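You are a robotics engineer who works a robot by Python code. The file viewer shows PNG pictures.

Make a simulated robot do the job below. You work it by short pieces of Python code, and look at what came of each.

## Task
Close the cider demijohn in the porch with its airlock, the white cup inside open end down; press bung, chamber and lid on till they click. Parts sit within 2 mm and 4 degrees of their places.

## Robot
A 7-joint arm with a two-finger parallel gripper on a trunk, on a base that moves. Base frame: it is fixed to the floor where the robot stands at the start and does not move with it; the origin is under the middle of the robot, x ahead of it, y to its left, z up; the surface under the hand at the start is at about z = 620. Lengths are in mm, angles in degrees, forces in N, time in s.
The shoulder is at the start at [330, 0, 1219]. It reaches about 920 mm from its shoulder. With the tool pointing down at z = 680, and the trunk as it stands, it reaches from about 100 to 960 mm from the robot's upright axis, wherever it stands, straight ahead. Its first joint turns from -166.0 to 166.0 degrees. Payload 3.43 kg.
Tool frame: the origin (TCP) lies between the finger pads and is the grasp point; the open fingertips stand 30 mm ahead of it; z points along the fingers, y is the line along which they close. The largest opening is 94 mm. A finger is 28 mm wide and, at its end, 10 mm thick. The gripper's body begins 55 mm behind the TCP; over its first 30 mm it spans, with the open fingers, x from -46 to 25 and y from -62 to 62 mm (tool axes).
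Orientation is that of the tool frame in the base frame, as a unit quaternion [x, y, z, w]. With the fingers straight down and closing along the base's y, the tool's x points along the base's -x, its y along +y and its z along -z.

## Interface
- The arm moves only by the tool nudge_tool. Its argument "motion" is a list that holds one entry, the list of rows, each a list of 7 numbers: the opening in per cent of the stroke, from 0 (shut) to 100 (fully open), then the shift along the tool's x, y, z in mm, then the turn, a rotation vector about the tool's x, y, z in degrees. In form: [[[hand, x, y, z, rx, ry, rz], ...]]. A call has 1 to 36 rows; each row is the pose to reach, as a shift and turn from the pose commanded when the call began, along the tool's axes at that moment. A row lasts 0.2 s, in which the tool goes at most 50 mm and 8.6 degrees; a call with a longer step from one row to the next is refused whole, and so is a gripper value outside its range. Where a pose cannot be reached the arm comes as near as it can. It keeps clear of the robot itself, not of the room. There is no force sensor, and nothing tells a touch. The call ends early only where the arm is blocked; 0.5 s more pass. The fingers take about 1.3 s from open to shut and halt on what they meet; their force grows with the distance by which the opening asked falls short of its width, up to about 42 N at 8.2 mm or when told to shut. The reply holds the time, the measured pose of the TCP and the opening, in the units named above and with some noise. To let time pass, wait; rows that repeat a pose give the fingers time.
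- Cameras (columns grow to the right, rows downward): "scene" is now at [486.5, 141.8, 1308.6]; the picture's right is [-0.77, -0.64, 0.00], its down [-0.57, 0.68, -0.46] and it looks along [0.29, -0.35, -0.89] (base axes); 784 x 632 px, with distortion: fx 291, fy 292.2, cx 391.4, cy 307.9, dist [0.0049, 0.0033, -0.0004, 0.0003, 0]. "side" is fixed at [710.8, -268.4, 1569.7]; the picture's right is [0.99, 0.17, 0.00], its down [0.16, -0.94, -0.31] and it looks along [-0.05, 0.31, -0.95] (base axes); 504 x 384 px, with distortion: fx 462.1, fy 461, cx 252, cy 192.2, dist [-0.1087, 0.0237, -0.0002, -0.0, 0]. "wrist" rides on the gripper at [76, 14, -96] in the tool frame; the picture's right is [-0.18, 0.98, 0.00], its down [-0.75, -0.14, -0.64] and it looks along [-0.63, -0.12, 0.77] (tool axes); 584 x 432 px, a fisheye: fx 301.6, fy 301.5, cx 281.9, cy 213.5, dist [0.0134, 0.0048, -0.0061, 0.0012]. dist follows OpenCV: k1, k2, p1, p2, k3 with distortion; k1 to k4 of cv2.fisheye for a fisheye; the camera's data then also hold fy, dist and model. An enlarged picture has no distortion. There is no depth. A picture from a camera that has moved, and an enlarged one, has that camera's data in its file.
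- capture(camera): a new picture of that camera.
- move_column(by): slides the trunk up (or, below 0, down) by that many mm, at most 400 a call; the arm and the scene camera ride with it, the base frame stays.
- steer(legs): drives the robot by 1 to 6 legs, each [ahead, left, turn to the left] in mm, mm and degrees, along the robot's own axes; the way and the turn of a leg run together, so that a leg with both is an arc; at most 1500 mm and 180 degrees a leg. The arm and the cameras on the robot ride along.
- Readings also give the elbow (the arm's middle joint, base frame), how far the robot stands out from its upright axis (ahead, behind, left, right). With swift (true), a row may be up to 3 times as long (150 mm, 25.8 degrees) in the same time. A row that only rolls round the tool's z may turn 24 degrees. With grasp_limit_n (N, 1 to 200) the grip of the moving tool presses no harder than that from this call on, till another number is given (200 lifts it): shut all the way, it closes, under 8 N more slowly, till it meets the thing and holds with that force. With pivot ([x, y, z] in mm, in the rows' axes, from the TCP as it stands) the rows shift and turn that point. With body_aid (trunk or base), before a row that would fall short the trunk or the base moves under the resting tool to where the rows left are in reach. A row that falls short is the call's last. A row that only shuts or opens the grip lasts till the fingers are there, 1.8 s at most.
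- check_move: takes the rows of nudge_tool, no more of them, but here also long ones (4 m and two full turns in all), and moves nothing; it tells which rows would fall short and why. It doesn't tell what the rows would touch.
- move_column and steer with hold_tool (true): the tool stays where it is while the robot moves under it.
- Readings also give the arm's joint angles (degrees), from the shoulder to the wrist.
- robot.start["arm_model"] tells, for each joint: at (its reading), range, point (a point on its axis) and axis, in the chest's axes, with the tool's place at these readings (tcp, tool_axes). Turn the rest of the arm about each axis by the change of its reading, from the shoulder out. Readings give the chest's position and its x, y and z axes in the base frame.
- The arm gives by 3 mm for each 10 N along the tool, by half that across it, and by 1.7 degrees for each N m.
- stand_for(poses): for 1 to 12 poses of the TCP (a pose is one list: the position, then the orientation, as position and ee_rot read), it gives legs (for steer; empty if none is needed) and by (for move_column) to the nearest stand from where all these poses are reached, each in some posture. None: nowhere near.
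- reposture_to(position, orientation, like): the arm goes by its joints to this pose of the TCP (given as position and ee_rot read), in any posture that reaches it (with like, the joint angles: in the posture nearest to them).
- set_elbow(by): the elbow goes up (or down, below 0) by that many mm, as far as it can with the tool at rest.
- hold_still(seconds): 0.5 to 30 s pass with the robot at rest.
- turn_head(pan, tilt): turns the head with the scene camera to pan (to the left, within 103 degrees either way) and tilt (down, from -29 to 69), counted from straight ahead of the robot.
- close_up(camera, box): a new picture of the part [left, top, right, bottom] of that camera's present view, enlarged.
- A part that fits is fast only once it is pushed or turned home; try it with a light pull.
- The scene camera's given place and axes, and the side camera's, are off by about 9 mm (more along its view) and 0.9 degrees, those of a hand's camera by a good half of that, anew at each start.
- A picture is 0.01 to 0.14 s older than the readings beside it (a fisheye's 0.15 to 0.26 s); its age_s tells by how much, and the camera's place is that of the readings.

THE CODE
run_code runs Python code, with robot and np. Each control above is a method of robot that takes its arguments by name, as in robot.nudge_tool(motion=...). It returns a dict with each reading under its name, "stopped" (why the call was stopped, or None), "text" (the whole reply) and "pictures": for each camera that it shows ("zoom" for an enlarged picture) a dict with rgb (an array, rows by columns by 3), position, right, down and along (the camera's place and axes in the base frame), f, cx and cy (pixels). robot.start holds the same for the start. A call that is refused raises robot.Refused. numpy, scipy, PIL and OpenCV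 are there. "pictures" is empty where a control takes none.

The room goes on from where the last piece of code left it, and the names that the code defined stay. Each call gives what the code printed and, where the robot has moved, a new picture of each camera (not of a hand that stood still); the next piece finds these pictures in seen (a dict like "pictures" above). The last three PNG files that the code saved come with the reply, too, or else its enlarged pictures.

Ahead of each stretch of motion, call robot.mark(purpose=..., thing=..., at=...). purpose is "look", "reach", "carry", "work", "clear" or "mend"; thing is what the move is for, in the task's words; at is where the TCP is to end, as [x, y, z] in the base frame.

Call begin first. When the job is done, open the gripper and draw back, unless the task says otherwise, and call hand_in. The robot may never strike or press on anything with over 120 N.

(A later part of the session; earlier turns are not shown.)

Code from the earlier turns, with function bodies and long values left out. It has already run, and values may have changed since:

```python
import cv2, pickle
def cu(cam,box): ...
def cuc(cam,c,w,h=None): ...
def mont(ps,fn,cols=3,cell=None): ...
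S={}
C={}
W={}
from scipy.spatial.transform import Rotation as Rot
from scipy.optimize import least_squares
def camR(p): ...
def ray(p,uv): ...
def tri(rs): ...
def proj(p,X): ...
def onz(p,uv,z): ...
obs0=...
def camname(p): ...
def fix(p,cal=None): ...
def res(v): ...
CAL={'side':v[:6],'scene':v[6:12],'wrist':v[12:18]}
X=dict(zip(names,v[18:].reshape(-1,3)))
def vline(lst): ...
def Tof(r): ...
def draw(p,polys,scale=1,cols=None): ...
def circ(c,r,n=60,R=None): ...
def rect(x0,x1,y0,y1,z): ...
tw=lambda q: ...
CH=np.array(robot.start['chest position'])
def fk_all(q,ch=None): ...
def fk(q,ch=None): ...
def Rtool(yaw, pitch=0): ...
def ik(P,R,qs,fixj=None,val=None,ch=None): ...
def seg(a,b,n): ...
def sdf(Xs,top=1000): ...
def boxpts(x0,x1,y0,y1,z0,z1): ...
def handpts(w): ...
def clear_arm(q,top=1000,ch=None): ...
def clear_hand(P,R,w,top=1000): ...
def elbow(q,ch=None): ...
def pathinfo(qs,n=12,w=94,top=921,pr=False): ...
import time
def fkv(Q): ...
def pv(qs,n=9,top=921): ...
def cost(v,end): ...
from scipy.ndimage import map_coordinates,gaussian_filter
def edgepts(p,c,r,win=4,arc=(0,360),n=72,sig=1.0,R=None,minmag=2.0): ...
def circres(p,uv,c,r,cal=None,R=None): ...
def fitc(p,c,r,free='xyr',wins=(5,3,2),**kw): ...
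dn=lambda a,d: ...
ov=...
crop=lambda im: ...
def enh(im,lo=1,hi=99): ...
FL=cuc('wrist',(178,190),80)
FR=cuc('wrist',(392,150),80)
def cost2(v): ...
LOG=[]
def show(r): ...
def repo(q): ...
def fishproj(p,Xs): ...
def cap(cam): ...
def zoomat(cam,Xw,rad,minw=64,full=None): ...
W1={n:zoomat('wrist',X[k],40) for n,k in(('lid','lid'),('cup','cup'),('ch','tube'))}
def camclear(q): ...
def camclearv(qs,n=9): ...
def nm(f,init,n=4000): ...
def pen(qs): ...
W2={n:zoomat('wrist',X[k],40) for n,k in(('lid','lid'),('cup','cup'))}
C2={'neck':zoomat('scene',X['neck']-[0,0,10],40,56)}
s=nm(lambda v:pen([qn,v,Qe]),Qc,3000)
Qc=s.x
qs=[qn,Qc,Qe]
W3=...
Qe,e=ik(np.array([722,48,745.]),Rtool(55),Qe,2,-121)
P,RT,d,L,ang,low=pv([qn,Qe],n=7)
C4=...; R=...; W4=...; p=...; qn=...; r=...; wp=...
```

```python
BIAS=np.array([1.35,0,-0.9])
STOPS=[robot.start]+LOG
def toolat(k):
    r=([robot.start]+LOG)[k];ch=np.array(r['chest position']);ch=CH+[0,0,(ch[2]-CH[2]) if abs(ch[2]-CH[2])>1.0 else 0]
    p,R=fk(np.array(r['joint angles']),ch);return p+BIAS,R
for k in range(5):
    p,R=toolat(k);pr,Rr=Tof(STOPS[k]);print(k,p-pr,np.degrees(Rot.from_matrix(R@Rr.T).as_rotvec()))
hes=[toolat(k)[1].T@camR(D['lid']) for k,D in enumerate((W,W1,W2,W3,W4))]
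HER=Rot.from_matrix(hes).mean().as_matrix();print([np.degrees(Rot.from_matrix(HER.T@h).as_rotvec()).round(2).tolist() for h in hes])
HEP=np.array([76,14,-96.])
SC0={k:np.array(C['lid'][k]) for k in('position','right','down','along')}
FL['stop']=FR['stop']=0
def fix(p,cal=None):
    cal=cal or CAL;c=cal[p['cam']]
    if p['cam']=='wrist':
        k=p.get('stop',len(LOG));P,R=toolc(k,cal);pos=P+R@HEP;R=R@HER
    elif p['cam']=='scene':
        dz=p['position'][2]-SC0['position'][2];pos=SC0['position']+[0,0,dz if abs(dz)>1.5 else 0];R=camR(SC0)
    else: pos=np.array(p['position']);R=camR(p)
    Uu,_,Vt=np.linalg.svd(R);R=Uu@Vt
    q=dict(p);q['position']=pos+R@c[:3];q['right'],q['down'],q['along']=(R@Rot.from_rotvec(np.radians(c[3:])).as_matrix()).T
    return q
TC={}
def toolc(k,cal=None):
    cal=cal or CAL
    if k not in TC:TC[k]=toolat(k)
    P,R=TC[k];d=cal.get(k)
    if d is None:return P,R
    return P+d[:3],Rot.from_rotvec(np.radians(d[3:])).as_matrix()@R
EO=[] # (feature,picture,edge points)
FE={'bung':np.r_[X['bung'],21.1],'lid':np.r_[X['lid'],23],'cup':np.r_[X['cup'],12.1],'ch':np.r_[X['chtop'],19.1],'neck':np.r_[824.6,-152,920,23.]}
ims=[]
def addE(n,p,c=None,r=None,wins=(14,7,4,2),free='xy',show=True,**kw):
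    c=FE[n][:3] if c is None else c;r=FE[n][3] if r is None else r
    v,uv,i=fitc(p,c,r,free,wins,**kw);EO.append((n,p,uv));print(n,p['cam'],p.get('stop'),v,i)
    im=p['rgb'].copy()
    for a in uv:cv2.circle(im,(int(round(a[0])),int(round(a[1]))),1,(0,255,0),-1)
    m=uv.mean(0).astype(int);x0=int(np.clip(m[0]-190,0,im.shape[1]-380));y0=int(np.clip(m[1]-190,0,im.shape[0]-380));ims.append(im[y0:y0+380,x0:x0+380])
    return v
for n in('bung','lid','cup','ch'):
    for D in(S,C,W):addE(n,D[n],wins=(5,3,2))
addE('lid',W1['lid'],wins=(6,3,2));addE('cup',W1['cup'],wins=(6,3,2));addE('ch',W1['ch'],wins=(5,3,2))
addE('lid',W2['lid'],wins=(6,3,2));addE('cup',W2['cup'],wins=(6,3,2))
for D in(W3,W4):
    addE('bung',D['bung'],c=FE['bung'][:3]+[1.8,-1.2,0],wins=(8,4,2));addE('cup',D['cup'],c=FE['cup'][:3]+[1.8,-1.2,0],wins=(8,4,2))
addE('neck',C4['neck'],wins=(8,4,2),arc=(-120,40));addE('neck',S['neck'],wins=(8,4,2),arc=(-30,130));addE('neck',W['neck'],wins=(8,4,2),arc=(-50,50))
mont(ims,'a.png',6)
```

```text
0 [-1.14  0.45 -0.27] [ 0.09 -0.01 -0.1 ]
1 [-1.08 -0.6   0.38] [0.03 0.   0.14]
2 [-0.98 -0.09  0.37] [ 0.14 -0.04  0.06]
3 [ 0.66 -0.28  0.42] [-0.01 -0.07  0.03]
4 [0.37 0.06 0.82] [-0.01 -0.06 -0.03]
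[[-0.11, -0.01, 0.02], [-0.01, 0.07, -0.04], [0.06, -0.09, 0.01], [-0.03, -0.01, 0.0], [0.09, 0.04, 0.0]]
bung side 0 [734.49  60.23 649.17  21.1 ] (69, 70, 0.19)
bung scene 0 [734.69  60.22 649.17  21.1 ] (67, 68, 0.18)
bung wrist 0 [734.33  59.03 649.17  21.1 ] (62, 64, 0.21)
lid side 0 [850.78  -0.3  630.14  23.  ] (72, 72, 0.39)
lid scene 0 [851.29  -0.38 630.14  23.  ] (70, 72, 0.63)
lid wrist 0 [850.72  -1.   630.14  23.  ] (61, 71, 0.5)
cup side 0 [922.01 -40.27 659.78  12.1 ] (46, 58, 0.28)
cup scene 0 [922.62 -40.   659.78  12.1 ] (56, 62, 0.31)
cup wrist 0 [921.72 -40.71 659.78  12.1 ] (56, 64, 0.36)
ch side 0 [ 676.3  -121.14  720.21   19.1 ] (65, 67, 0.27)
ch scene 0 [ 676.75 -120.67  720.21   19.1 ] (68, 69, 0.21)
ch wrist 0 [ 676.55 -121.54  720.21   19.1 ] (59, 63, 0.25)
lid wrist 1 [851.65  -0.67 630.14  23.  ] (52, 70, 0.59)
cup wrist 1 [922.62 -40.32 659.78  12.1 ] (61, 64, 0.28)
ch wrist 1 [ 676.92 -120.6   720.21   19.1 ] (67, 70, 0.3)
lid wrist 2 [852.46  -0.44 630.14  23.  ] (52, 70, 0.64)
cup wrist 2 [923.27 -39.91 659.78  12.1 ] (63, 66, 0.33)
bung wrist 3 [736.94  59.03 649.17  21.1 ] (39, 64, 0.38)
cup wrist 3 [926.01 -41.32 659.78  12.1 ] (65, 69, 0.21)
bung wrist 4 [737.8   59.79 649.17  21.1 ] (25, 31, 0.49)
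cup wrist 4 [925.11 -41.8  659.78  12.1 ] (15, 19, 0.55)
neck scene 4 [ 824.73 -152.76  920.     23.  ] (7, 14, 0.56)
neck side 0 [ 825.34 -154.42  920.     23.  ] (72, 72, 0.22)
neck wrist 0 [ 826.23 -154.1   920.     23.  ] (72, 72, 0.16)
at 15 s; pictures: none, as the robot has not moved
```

View /workdir/runs/start0/a.png

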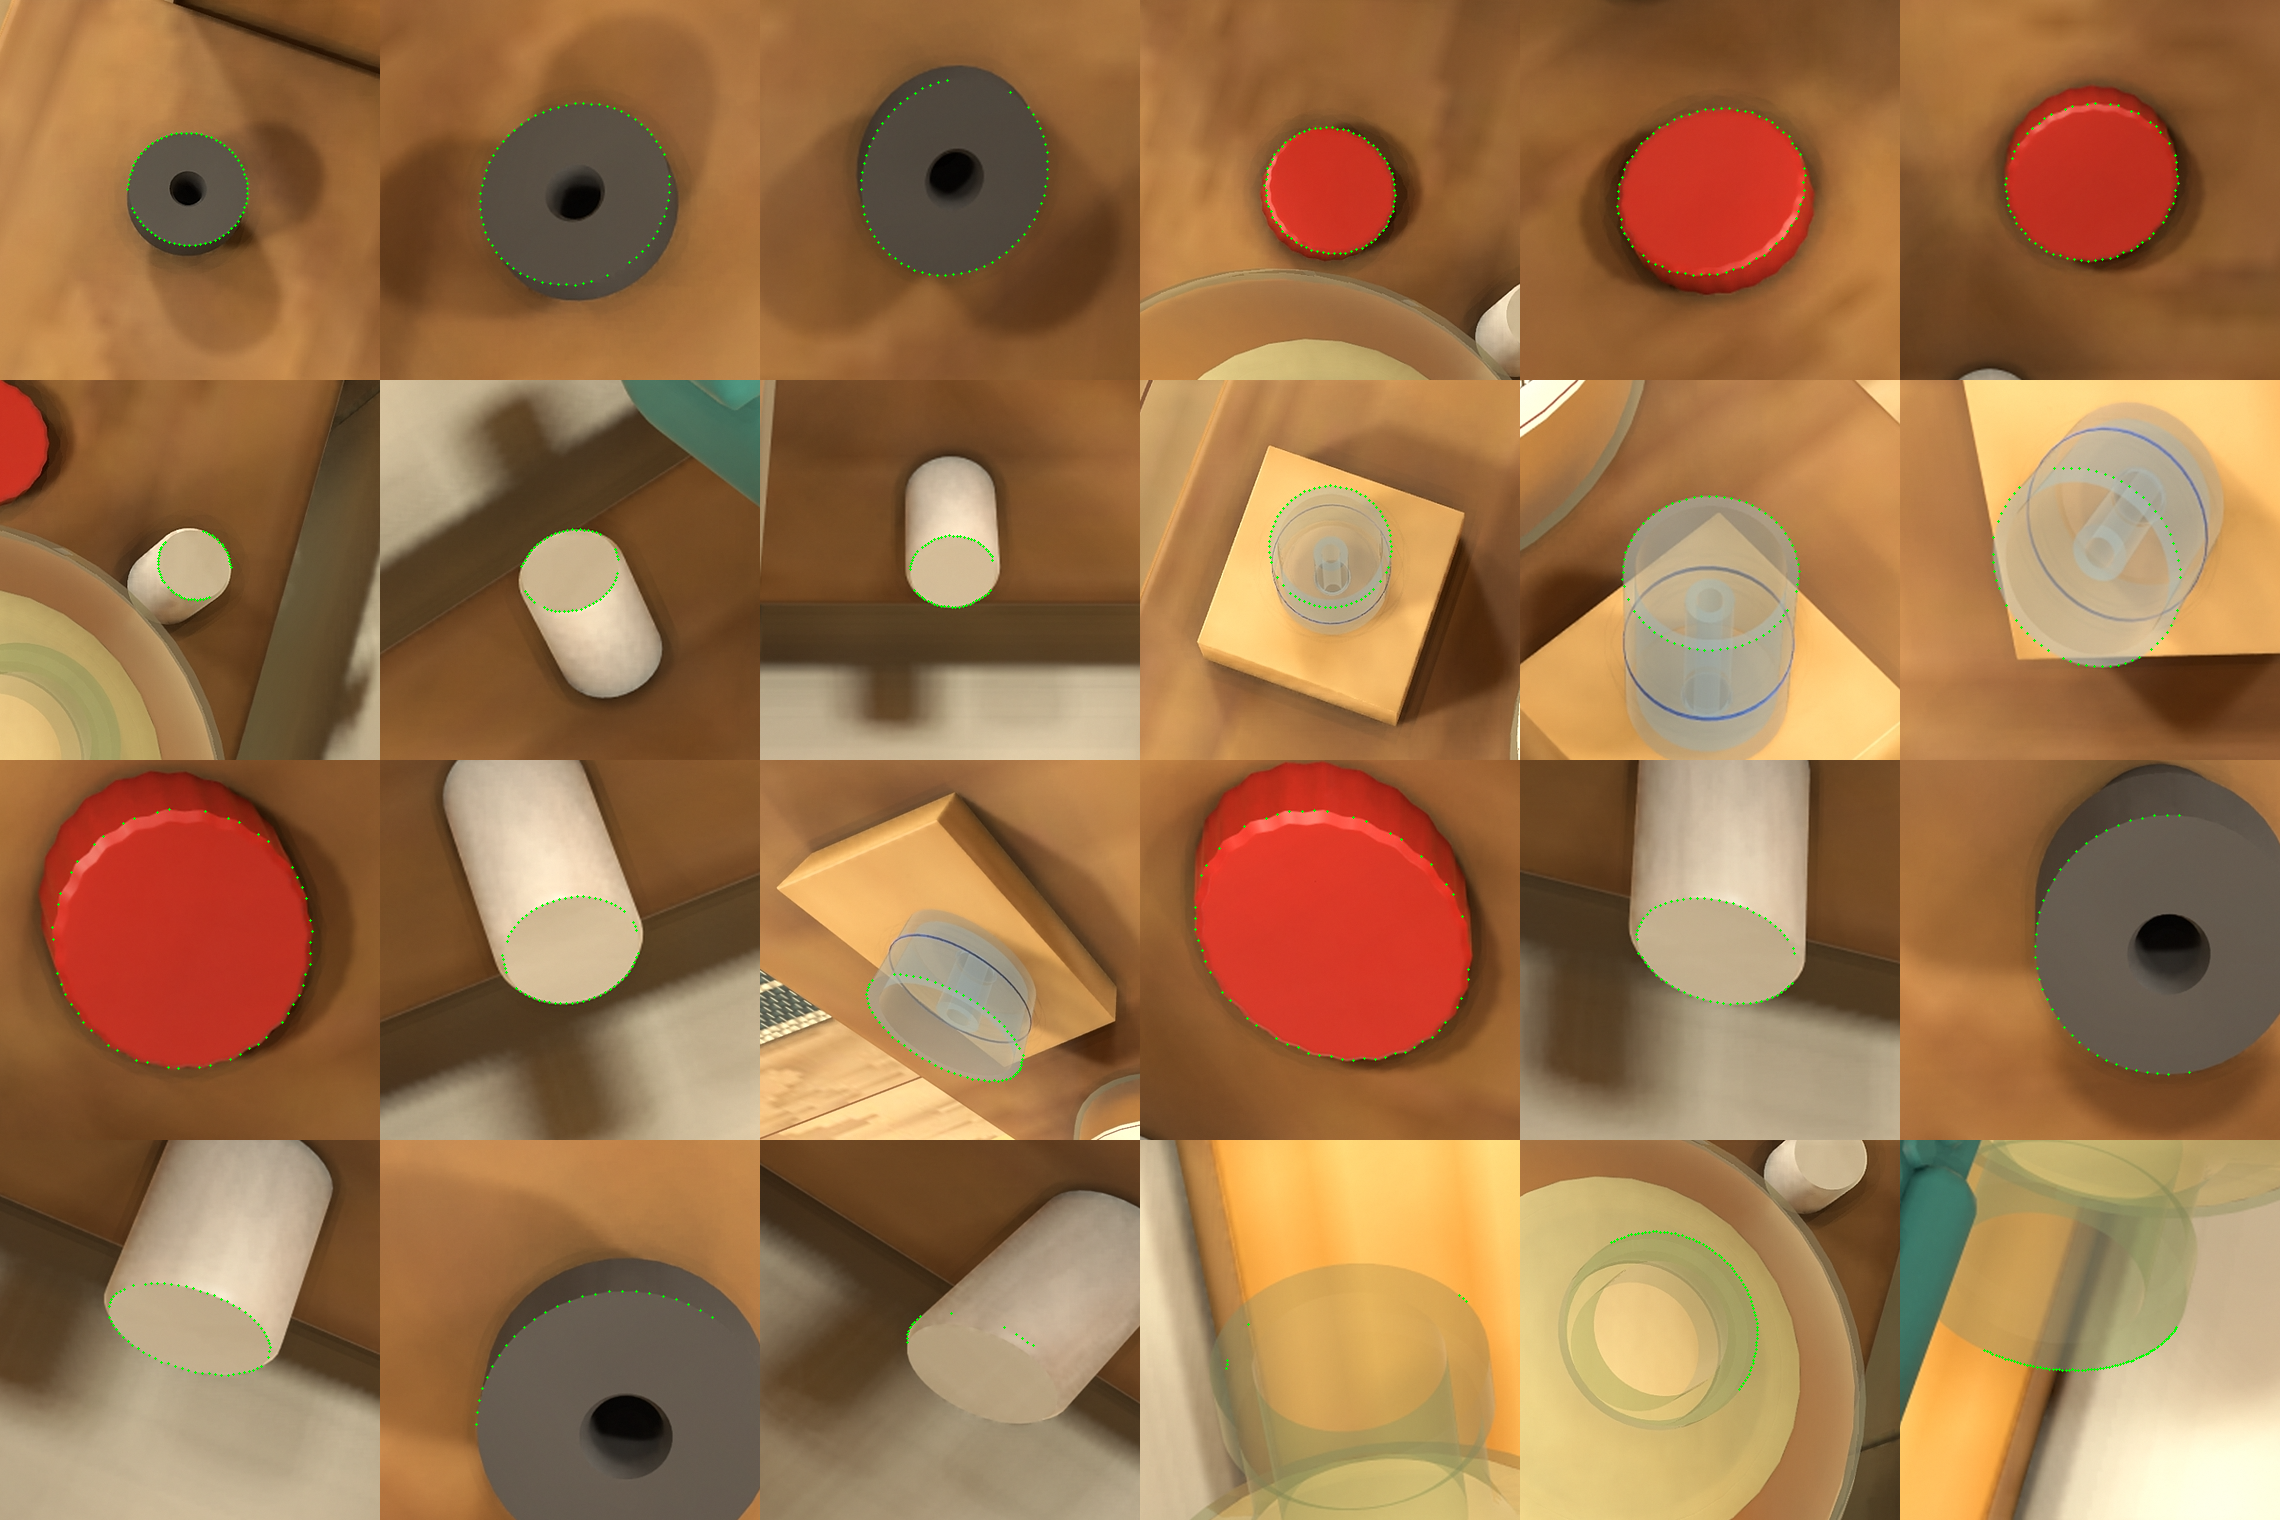

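```python
def coarse(p,c,r,rng=4,step=.25,arc=(0,360),R=None,dr=(0,),clip=6):
    q=fix(p);im=gaussian_filter(p['rgb'].astype(float),(1.3,1.3,0));gy,gx=np.gradient(im,axis=(0,1))
    t=np.radians(np.linspace(*arc,60,endpoint=False));e=np.c_[np.cos(t),np.sin(t),0*t];tn=np.c_[-np.sin(t),np.cos(t),0*t]
    R=np.eye(3) if R is None else R;e=e@R.T;tn=tn@R.T
    a=proj(q,c+r*e);tt=proj(q,c+r*e+.05*tn)-a;tt/=np.linalg.norm(tt,axis=1)[:,None];nn=np.c_[-tt[:,1],tt[:,0]]
    g=np.arange(-rng,rng+.01,step);off=np.array([[x,y,0] for x in g for y in g])@R.T;best=None
    for d in dr:
        uv=proj(q,(c+off[:,None]+(r+d)*e[None]).reshape(-1,3));ix=np.clip(np.rint(uv[:,0]).astype(int),0,im.shape[1]-1);iy=np.clip(np.rint(uv[:,1]).astype(int),0,im.shape[0]-1)
        G=(gx[iy,ix].reshape(len(off),-1,3)*nn[None,:,0,None]+gy[iy,ix].reshape(len(off),-1,3)*nn[None,:,1,None]);sc=np.minimum(np.linalg.norm(G,axis=2),clip).mean(1);i=sc.argmax()
        if best is None or sc[i]>best[0]:best=(sc[i],c+off[i],r+d)
    return best[1],best[2]
def addE(n,p,c=None,r=None,rng=4,wins=(3,2),free='xyr',arc=(0,360),dr=(-.3,0,.3),store=True,R=None):
    c=FE[n][:3] if c is None else np.array(c,float);r=FE[n][3] if r is None else r
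    if rng:c,r=coarse(p,c,r,rng,arc=arc,dr=dr,R=R)
    v,uv,i=fitc(p,c,r,free,wins,arc=arc,R=R)
    if store:EO.append((n,p,uv))
    print(n,p['cam'],p.get('stop'),v,i)
    im=p['rgb'].copy()
    for a in uv:cv2.circle(im,(int(round(a[0])),int(round(a[1]))),1,(0,255,0),-1)
    m=proj(fix(p),v[:3])[0].astype(int);x0=int(np.clip(m[0]-190,0,im.shape[1]-380));y0=int(np.clip(m[1]-190,0,im.shape[0]-380));ims.append(im[y0:y0+380,x0:x0+380])
    return v,uv
EO=[e for e in EO if not(e[1].get('stop') in(3,4))];ims=[]
FE['hole']=np.r_[X['bung'],6.5];FE['bore']=np.r_[FE['neck'][:3],16.3]
for D in(W3,W4):
    addE('bung',D['bung'],rng=5);addE('cup',D['cup'],rng=5)
addE('neck',C4['neck'],arc=(-130,50));addE('bore',C4['neck'],arc=(60,220))
FLz=cuc('wrist',(180,188),64);FRz=cuc('wrist',(388,155),64)
for p in(FLz,FRz):p.update(cam='wrist',stop=4)
mont(ims,'a.png',3)
mont([cv2.resize(FLz['rgb'],None,fx=1.5,fy=1.5,interpolation=cv2.INTER_CUBIC),cv2.resize(FRz['rgb'],None,fx=1.5,fy=1.5,interpolation=cv2.INTER_CUBIC)],'b.png',2)
```

```text
bung wrist 3 [736.85  59.17 649.17  21.27] (65, 65, 0.22)
cup wrist 3 [926.03 -41.31 659.78  12.15] (65, 68, 0.24)
bung wrist 4 [737.91  60.17 649.17  21.44] (66, 67, 0.19)
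cup wrist 4 [928.39 -40.93 659.78  12.25] (57, 60, 0.3)
neck scene 4 [ 828.19 -152.95  920.     23.25] (68, 68, 0.23)
bore scene 4 [ 828.14 -152.76  920.     16.19] (72, 72, 0.19)
at 15 s; pictures: a.png, b.png
```

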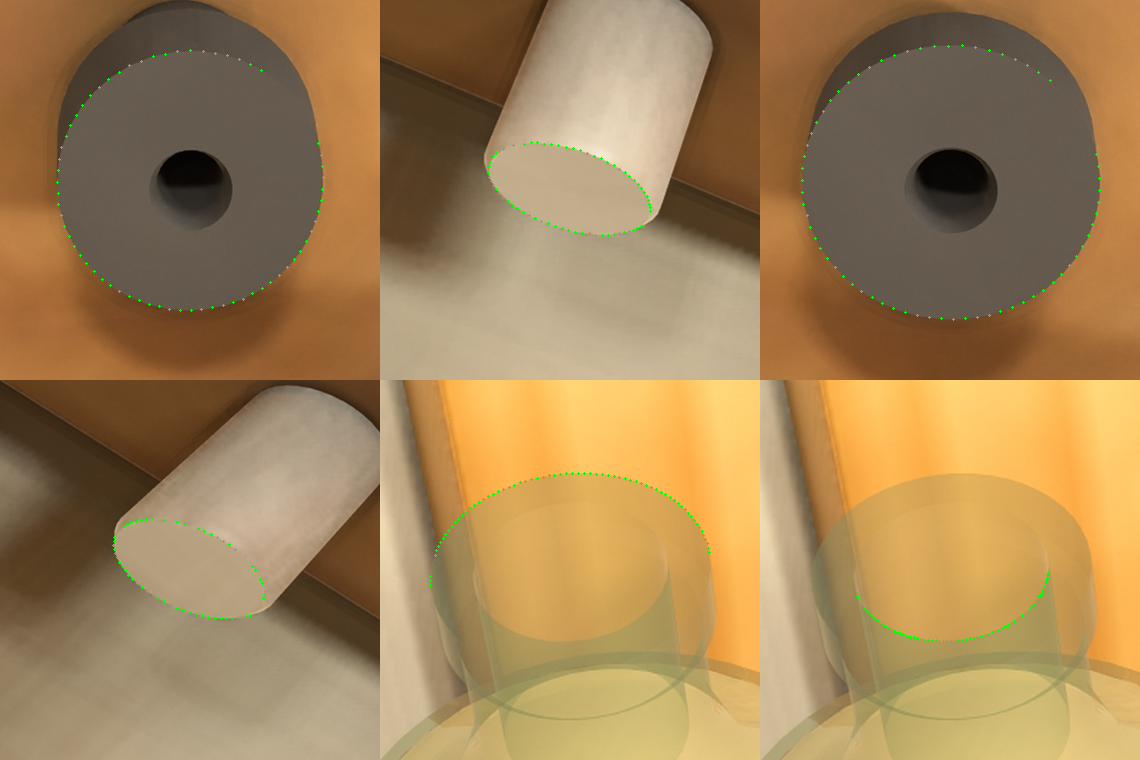

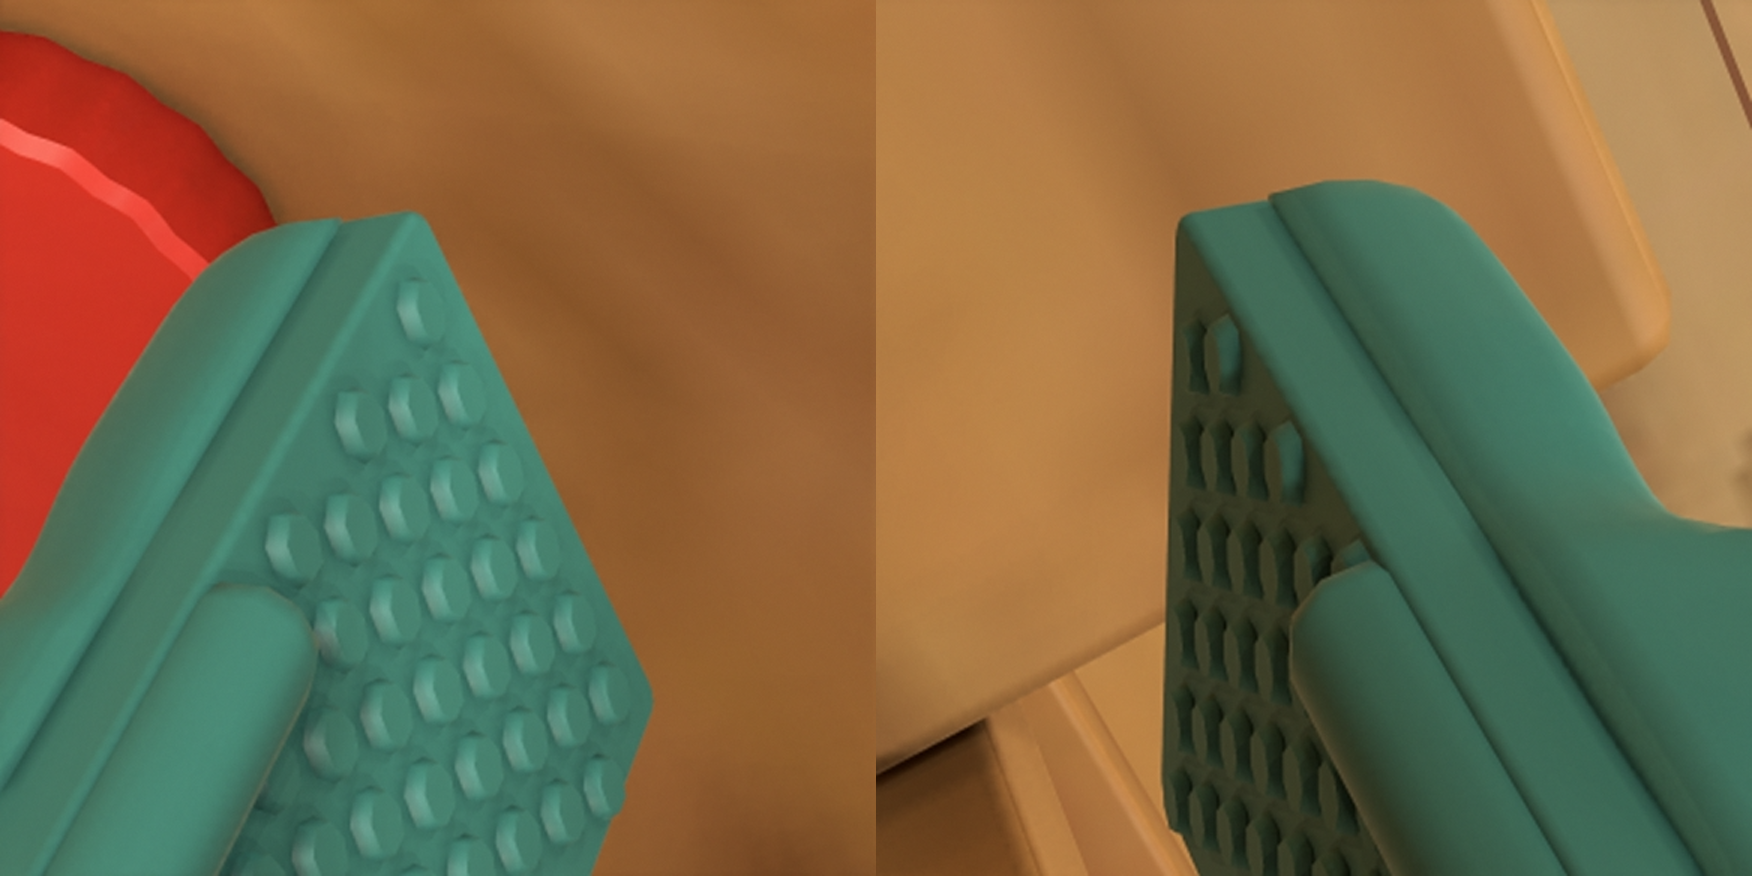

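```python
PO=[(n,p,uv) for n in('b1','b2','b3','b4') for p,uv in obs0[n]]
FP=[(FLz,(1,-1),np.array([421,208])/1.5),(FLz,(-1,-1),np.array([656,700])/1.5),(FRz,(1,1),np.array([302,213])/1.5)]
def BA(sp=.35,sr=.07,verbose=True,extra=None):
    global CAL
    stops=sorted({p.get('stop') for n,p,uv in EO if p['cam']=='wrist'})
    fn=[n for n in FE if any(e[0]==n for e in EO)];pn=['b1','b2','b3','b4']
    E=[(n,p,uv[::max(1,len(uv)//14)]) for n,p,uv in EO if len(uv)>8]
    def unp(v):
        cal={'side':v[:6],'scene':v[6:12],'wrist':v[12:18]};i=18
        for k in stops:cal[k]=v[i:i+6];i+=6
        fe={n:v[i+4*j:i+4*j+4] for j,n in enumerate(fn)};i+=4*len(fn)
        pt={n:v[i+3*j:i+3*j+3] for j,n in enumerate(pn)};i+=12
        return cal,fe,pt,v[i:]
    def f(v):
        cal,fe,pt,ab=unp(v);r=[]
        for n,p,uv in E:r+=list(circres(p,uv,fe[n][:3],fe[n][3],cal)/(2.5 if n=='lid' else 1.2))
        for n,p,uv in PO:r+=list((proj(fix(p,cal),pt[n])[0]-uv)/1.5)
        for p,sg,uv in FP:
            P,R=toolc(p['stop'],cal);r+=list((proj(fix(p,cal),P+R@[sg[0]*ab[0],sg[1]*ab[1],ab[2]])[0]-uv)/3)
        r+=list((ab-[13.8,47.5,29.8])/[.5,.7,.5])
        r+=list(v[:6]/[4,4,7,.5,.5,.5])+list(v[6:12]/[4,4,7,.5,.5,.5])+list(v[12:18]/[2.3,2.3,4,.3,.3,.3])
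        for k in stops:r+=list(cal[k]/[sp,sp,sp,sr,sr,sr])
        r+=[(pt['b1'][2]-pt[k][2])/.3 for k in('b2','b3','b4')]
        if 'bore' in fe:r+=list((fe['bore']-fe['neck'])[:3]/.15)
        if extra:r+=extra(fe)
        return np.array(r)
    v0=np.r_[CAL['side'],CAL['scene'],CAL['wrist'],np.concatenate([CAL.get(k,np.zeros(6)) for k in stops]),np.concatenate([FE[n] for n in fn]),np.concatenate([X[n] for n in pn]),13.8,47.5,29.8]
    s=least_squares(f,v0,loss='soft_l1',max_nfev=15);cal,fe,pt,ab=unp(s.x);CAL=cal;FE.update(fe);X.update(pt)
    sd=np.sqrt(np.diag(np.linalg.pinv(s.jac.T@s.jac)));c2,f2,_,_=unp(sd)
    if verbose:
        print('cost',s.cost,len(s.fun),'finger',ab)
        for k in cal:print(k,cal[k],c2[k] if isinstance(k,str) else '')
        for n in fe:print(n,fe[n],f2[n])
        print(pt)
        print([(n,p['cam'][:2],p.get('stop'),round(float(np.sqrt(np.mean(circres(p,uv,fe[n][:3],fe[n][3])**2))),1)) for n,p,uv in E])
t0=time.time();BA();print(time.time()-t0)
```

```text
cost 123.58712667241218 489 finger [13.56 47.76 29.4 ]
side [ 0.34 -0.85  0.74 -0.01  0.17 -0.  ] [2.17 2.3  2.29 0.14 0.15 0.22]
scene [ 5.32 -1.07 -2.93  0.01 -0.49  0.51] [1.63 1.52 1.52 0.13 0.17 0.2 ]
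wrist [ 1.88 -0.56  1.95  0.45 -0.42 -0.05] [0.75 0.69 1.09 0.17 0.21 0.16]
0 [-0.01 -0.    0.36 -0.22 -0.15 -0.1 ] 
1 [-0.11 -0.16  0.04 -0.4   0.02 -0.18] 
2 [ 0.02 -0.19  0.14 -0.29 -0.17 -0.22] 
3 [-0.02  0.19  0.05  0.12  0.02 -0.07] 
4 [-0.58  0.1  -0.32 -0.    0.3   0.04] 
bung [734.54  60.33 649.37  21.21] [0.87 0.64 1.33 0.08]
lid [850.93  -0.32 630.28  22.98] [1.1  0.87 1.46 0.1 ]
cup [922.08 -40.07 659.68  12.06] [1.18 1.04 1.34 0.05]
ch [ 676.24 -120.42  719.48   19.09] [0.99 0.71 1.39 0.07]
neck [ 825.65 -153.09  920.7    22.65] [1.22 1.03 1.27 0.21]
bore [ 825.56 -152.38  920.72   15.97] [1.22 1.11 1.27 0.21]
{'b1': array([647.53, -80.27, 659.69]), 'b2': array([716.41, -91.73, 659.7 ]), 'b3': array([ 704.98, -160.93,  659.67]), 'b4': array([ 636.27, -149.55,  659.67])}
[('bung', 'si', 0, 0.6), ('bung', 'sc', 0, 0.5), ('bung', 'wr', 0, 0.7), ('lid', 'si', 0, 1.0), ('lid', 'sc', 0, 1.0), ('lid', 'wr', 0, 0.7), ('cup', 'si', 0, 0.9), ('cup', 'sc', 0, 1.5), ('cup', 'wr', 0, 0.3), ('ch', 'si', 0, 0.5), ('ch', 'sc', 0, 1.0), ('ch', 'wr', 0, 0.5), ('lid', 'wr', 1, 0.7), ('cup', 'wr', 1, 0.3), ('ch', 'wr', 1, 0.3), ('lid', 'wr', 2, 0.7), ('cup', 'wr', 2, 0.4), ('neck', 'si', 0, 2.0), ('neck', 'wr', 0, 0.3), ('bung', 'wr', 3, 0.3), ('cup', 'wr', 3, 0.3), ('bung', 'wr', 4, 0.8), ('cup', 'wr', 4, 0.4), ('neck', 'sc', 4, 1.4), ('bore', 'sc', 4, 1.2)]
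27.97087788581848
at 15 s; pictures: none, as the robot has not moved
```

```python
BA(1.2,.25)
P,R=toolc(4);print('tool',P,'bung in tool',(FE['bung'][:3]-P)@R, 'tilt',R[:,2])
b=FE['bung'][:3]
mont([draw(D['bung'],[circ(b,21.2),circ(dn(b,10),21.2),circ(b,6.5),circ(dn(b,29.5),15)],1.4) for D in(W3,W4)],'a.png',2)
```

```text
cost 22.170941012136154 489 finger [13.74 47.8  29.66]
side [ 4.09 -4.32  4.39 -0.23 -0.   -0.21] [2.66 2.93 3.41 0.18 0.17 0.19]
scene [ 8.32 -2.33  1.27 -0.06 -0.88  0.2 ] [1.84 1.64 2.28 0.14 0.17 0.18]
wrist [ 2.93 -2.01  3.7   0.23 -0.48 -0.3 ] [0.57 0.57 1.41 0.17 0.21 0.12]
0 [ 0.32 -0.01  0.12 -0.06 -0.05  0.  ] 
1 [-0.53 -0.16  0.27 -0.16  0.17  0.04] 
2 [-0.62 -0.45  0.55 -0.09 -0.05 -0.16] 
3 [ 0.47  0.23 -0.17  0.05  0.06 -0.03] 
4 [ 0.23  0.41 -0.96 -0.03  0.03 -0.04] 
bung [734.84  60.58 649.82  21.01] [1.21 0.88 1.86 0.11]
lid [850.89   0.94 631.09  22.86] [1.55 0.99 2.02 0.13]
cup [922.04 -38.44 660.1   12.03] [1.75 1.09 1.87 0.06]
ch [ 677.72 -119.53  719.35   19.01] [1.23 0.95 1.81 0.1 ]
neck [ 826.62 -151.44  919.11   23.02] [1.62 1.16 1.51 0.16]
bore [ 826.61 -151.41  919.08   16.07] [1.62 1.17 1.51 0.16]
{'b1': array([648.96, -79.45, 658.91]), 'b2': array([717.66, -90.58, 658.95]), 'b3': array([ 706.49, -159.48,  658.88]), 'b4': array([ 637.94, -148.33,  658.86])}
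[('bung', 'si', 0, 0.2), ('bung', 'sc', 0, 0.3), ('bung', 'wr', 0, 0.3), ('lid', 'si', 0, 0.5), ('lid', 'sc', 0, 0.6), ('lid', 'wr', 0, 0.5), ('cup', 'si', 0, 0.6), ('cup', 'sc', 0, 0.3), ('cup', 'wr', 0, 0.2), ('ch', 'si', 0, 0.4), ('ch', 'sc', 0, 0.3), ('ch', 'wr', 0, 0.4), ('lid', 'wr', 1, 0.6), ('cup', 'wr', 1, 0.2), ('ch', 'wr', 1, 0.2), ('lid', 'wr', 2, 0.5), ('cup', 'wr', 2, 0.3), ('neck', 'si', 0, 0.2), ('neck', 'wr', 0, 0.3), ('bung', 'wr', 3, 0.2), ('cup', 'wr', 3, 0.3), ('bung', 'wr', 4, 0.2), ('cup', 'wr', 4, 0.3), ('neck', 'sc', 4, 0.2), ('bore', 'sc', 4, 0.2)]
tool [722.3   48.47 744.36] bung in tool [-16.81  -3.06  94.6 ] tilt [ 0.  0. -1.]
at 15 s; pictures: a.png
```

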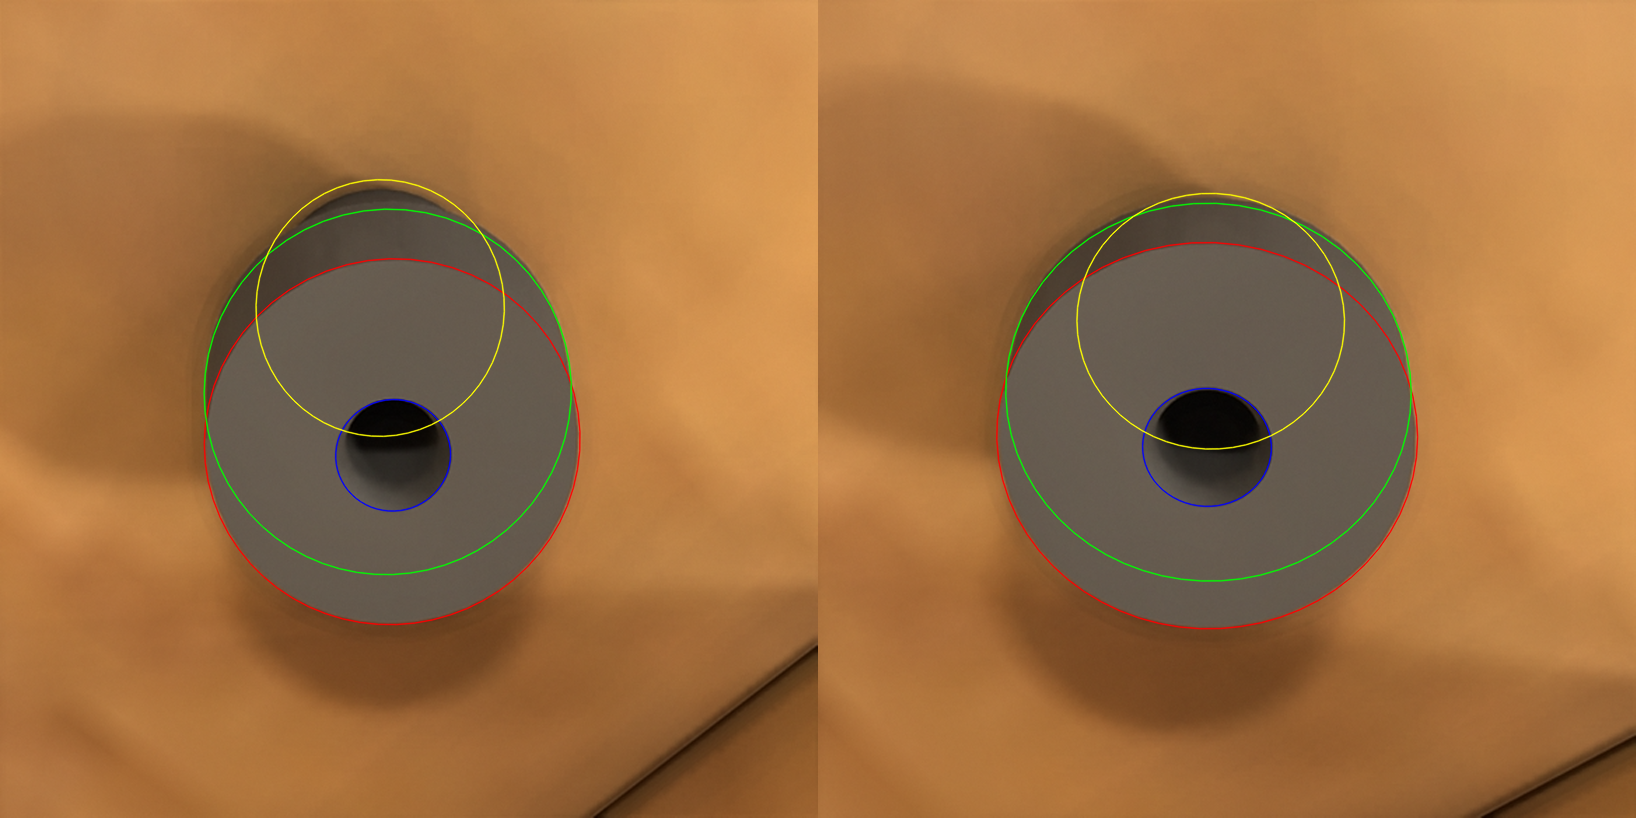

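```python
v,uv,i=fitc(W4['bung'],dn(b,11.5),21,'z',(4,2),arc=(190,280));print('flange bottom',b[2]-v[2],i)
v,uv,i=fitc(W3['bung'],dn(b,11.5),21,'z',(4,2),arc=(150,300));print('flange bottom',b[2]-v[2],i)
from scipy.interpolate import PchipInterpolator
CMD={'P':np.array([722,48,745.]),'R':Rtool(55),'g':100.}
def rows_from(poses):
    rows=[]
    for P,R,g in poses:
        rows.append([float(g)]+((P-CMD['P'])@CMD['R']).round(3).tolist()+np.degrees(Rot.from_matrix(CMD['R'].T@R).as_rotvec()).round(3).tolist())
    return rows
def plan(wps,step=30,astep=6,minrows=2):
    # wps: (P,R,g); one smooth way through them, easing in and out
    Ps=np.array([CMD['P']]+[w[0] for w in wps],float);rv=np.array([np.zeros(3)]+[Rot.from_matrix(w[1]@CMD['R'].T).as_rotvec() for w in wps]);gs=np.array([CMD['g']]+[w[2] for w in wps],float)
    ds=np.maximum(np.linalg.norm(np.diff(Ps,axis=0),axis=1)/step,np.degrees(np.linalg.norm(np.diff(rv,axis=0),axis=1))/astep)+1e-3;s=np.r_[0,np.cumsum(ds)]
    f=PchipInterpolator(s,np.c_[Ps,rv,gs]);n=max(minrows,int(np.ceil(s[-1]))+2)
    w=np.minimum(1,np.minimum(np.arange(1,n+1)/2,np.arange(n,0,-1)/3));t=np.cumsum(w)/w.sum()*s[-1]
    return [(y[:3],Rot.from_rotvec(y[3:6]).as_matrix()@CMD['R'],float(np.clip(y[6],0,100))) for y in f(t)]
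def run(poses,**kw):
    r=robot.nudge_tool(motion=[rows_from(poses)],**kw);show(r)
    CMD.update(P=np.array(poses[-1][0],float),R=poses[-1][1],g=poses[-1][2])
    P,R=toolat(len(LOG));print('cmd',CMD['P'],'fk-cmd',P-CMD['P'],np.degrees(Rot.from_matrix(R@CMD['R'].T).as_rotvec()),'arm clear',clear_arm(np.array(r['joint angles'])).round())
    extra=[l for l in r['text'].split('\n') if not any(l.startswith(k) for k in('time_s','position','ee_rot','width','joint','elbow','trunk travel','robot x','stands','chest','head'))];print(extra)
    return r
def pathclear(poses,top=921):
    return np.min([clear_hand(P,R,g*.94,top) for P,R,g in poses],0).round()
off=toolc(4)[0]-CMD['P']
G=b-off+[0,0,20]
ps=plan([(G+[0,0,28],Rtool(55),66),(G,Rtool(55),60)],step=18);print(len(ps),pathclear(ps))
r=run(ps)
k=len(LOG);W5={'bung':zoomat('wrist',b,45)}
ims=[];v,uv=addE('bung',W5['bung'],rng=2,store=True);P,R=toolc(k);print((v[:3]-P)@R)
```

```text
flange bottom 12.065155828230786 (72, 72, 0.19)
flange bottom 12.062347513955274 (68, 69, 0.27)
7 [ 31. 222.  80.]
{'stopped': None, 'time_s': 17.0, 'position': [735.2, 61.4, 669.4], 'ee_rot': [-0.462, 0.887, 0.001, -0.001], 'width': 57.0, 'joint angles': [47.8, 57.2, -122.4, 103.6, 48.4, -72.0, 17.4], 'elbow': [554.9, -201.8, 1000.6], 'chest position': [328.6, -0.3, 1219.4]}
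cmd [734.54  60.12 670.46] fk-cmd [ 0.43  0.79 -0.54] [-0.03  0.11  0.09] arm clear [ 29. 228. 101.]
[]
bung wrist 5 [734.57  59.96 649.82  21.08] (67, 69, 0.2)
[ 0.97 -0.24 20.1 ]
at 17 s; pictures: scene, wrist, side, 085_zoom.png
```

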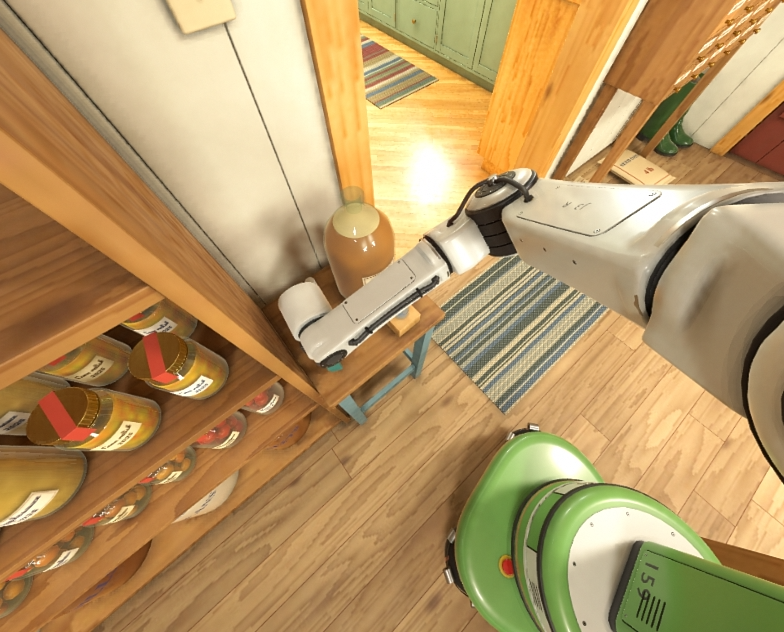

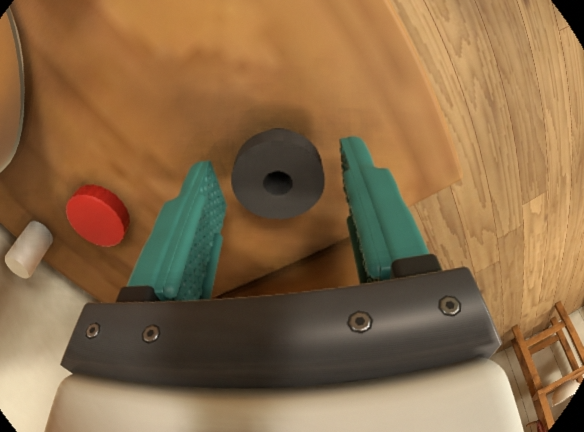

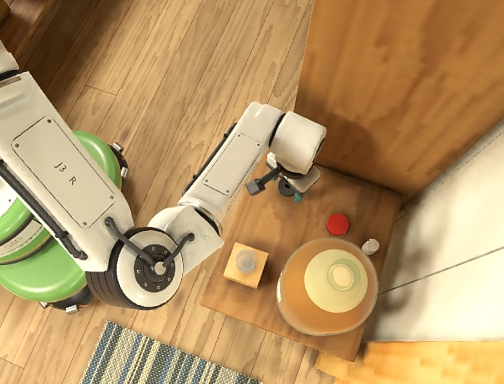

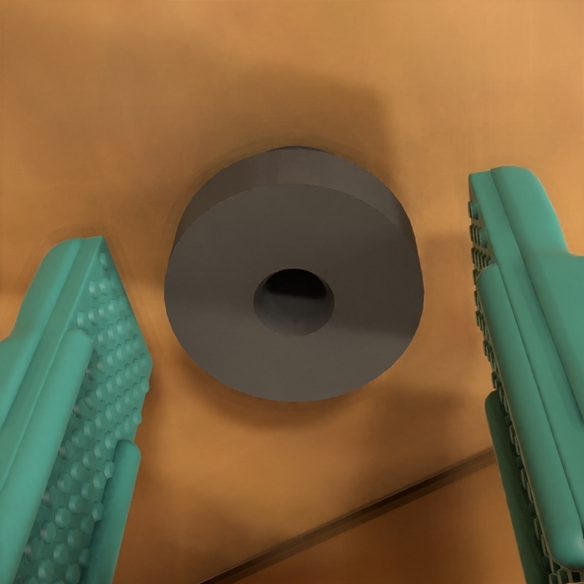

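```python
r=run([(CMD['P'],CMD['R'],0)])
k=len(LOG);W6={'bung':zoomat('wrist',b,45)}
ims=[];v,uv=addE('bung',W6['bung'],rng=2,store=False,arc=(0,360));P,R=toolc(k);print('in hand',(v[:3]-P)@R)
for y in(-10,10,30,55,80):print(y,clear_hand(np.array([677.7,-119.5,725]),Rtool(y),56,931).round())
if 36<r['width']<44:
    N=FE['neck'][:3].copy()
    robot.mark(purpose='carry',thing='bung',at=[826.6,-151.4,951])
    H=np.array([N[0]+0.3,N[1],N[2]+51+13])
    ps=plan([(G+[-3,-4,50],Rtool(55),0),(np.array([722,20,860.]),Rtool(48),0),(np.array([750,-60,985.]),Rtool(38),0),(H+[-12,10,12],Rtool(31),0),(H,Rtool(30),0)],step=38)
    print(len(ps),pathclear([(P,R,45) for P,R,g in ps]),min(sdf(P+R@np.array([0,0,51.])[None].T.ravel()[None].T.ravel()*1+np.zeros((1,3)))[2][0] for P,R,g in ps))
    print(robot.check_move(motion=[rows_from(ps)])['text'])
```

```text
{'stopped': None, 'time_s': 17.8, 'position': [735.0, 60.9, 669.1], 'ee_rot': [-0.462, 0.887, 0.001, -0.001], 'width': 38.1, 'joint angles': [48.0, 57.2, -122.5, 103.7, 48.4, -71.9, 17.3], 'elbow': [555.4, -203.2, 1002.1], 'chest position': [328.6, -0.3, 1219.4]}
cmd [734.54  60.12 670.46] fk-cmd [-0.24  0.19 -0.72] [0.08 0.14 0.11] arm clear [ 30. 229. 101.]
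[]
bung wrist 6 [733.58  59.17 649.82  20.98] (53, 60, 0.33)
in hand [ 1.34 -0.12 19.92]
-10 [222. 254.  17.]
10 [216. 248.  12.]
30 [217. 249.  14.]
55 [217. 246.  10.]
80 [224. 252.  15.]
15 [32. 96. 32.] -23.51376812535983
every row is in reach
at 18 s; pictures: scene, wrist, side, 089_zoom.png
```

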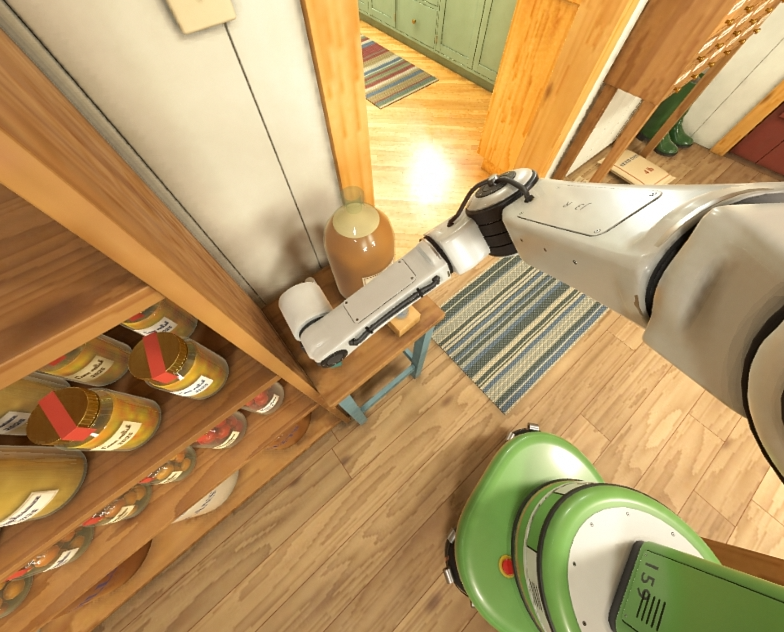

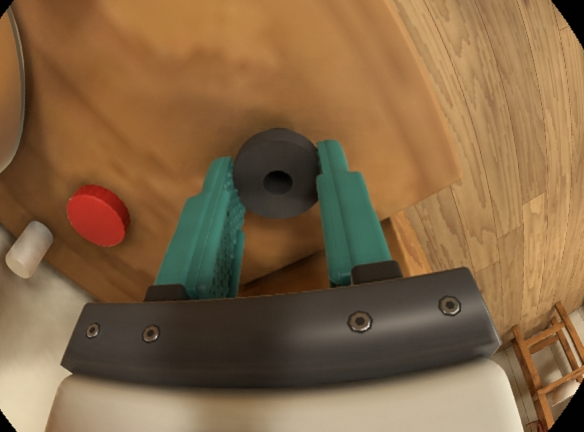

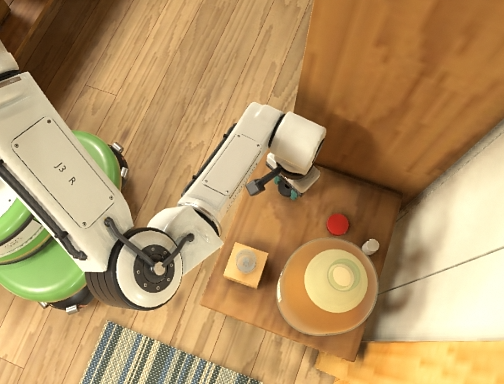

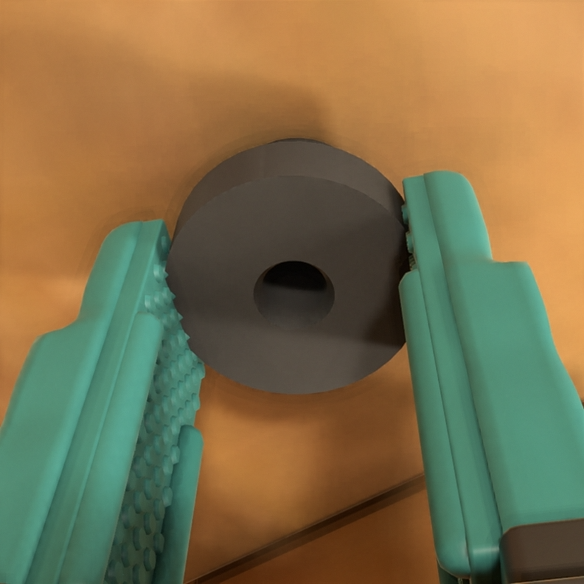

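```python
dd=[sdf((P+R@np.array([0,0,51.]))[None],921)[2][0] for P,R,g in ps];print(np.round(dd))
assert min(dd)>8
r=run(ps)
k=len(LOG);W7={'n':zoomat('wrist',N+[0,0,15],48)};C7={'n':zoomat('scene',N+[0,0,15],45,64)}
P,R=toolc(k);bh=np.array([1.34,-0.12,19.92])
def bungpolys(P,R,bh):return [circ(P+R@bh,21,R=R),circ(P+R@(bh+[0,0,12]),21,R=R),circ(P+R@(bh+[0,0,31]),14,R=R)]
pl=bungpolys(P,R,bh)+[circ(N,23),circ(N,16)]
mont([W7['n'],draw(W7['n'],pl),C7['n'],draw(C7['n'],pl)],'a.png',2)
```

```text
[144. 141. 138. 132. 124. 115. 107. 102. 102.  97.  80.  46.  23.  20.  11.]
{'stopped': None, 'time_s': 21.2, 'position': [826.7, -150.6, 983.5], 'ee_rot': [-0.259, 0.966, -0.002, 0.002], 'width': 38.1, 'joint angles': [64.2, 82.9, -89.3, 110.2, 83.3, -93.1, 15.7], 'elbow': [523.9, -315.3, 1172.5], 'chest position': [329.9, 0.3, 1218.8]}
cmd [ 826.92 -151.44  983.11] fk-cmd [-0.25 -0.14 -0.9 ] [-0.17 -0.21  0.08] arm clear [186. 102.  74.]
[]
at 21 s; pictures: scene, wrist, side, a.png
```

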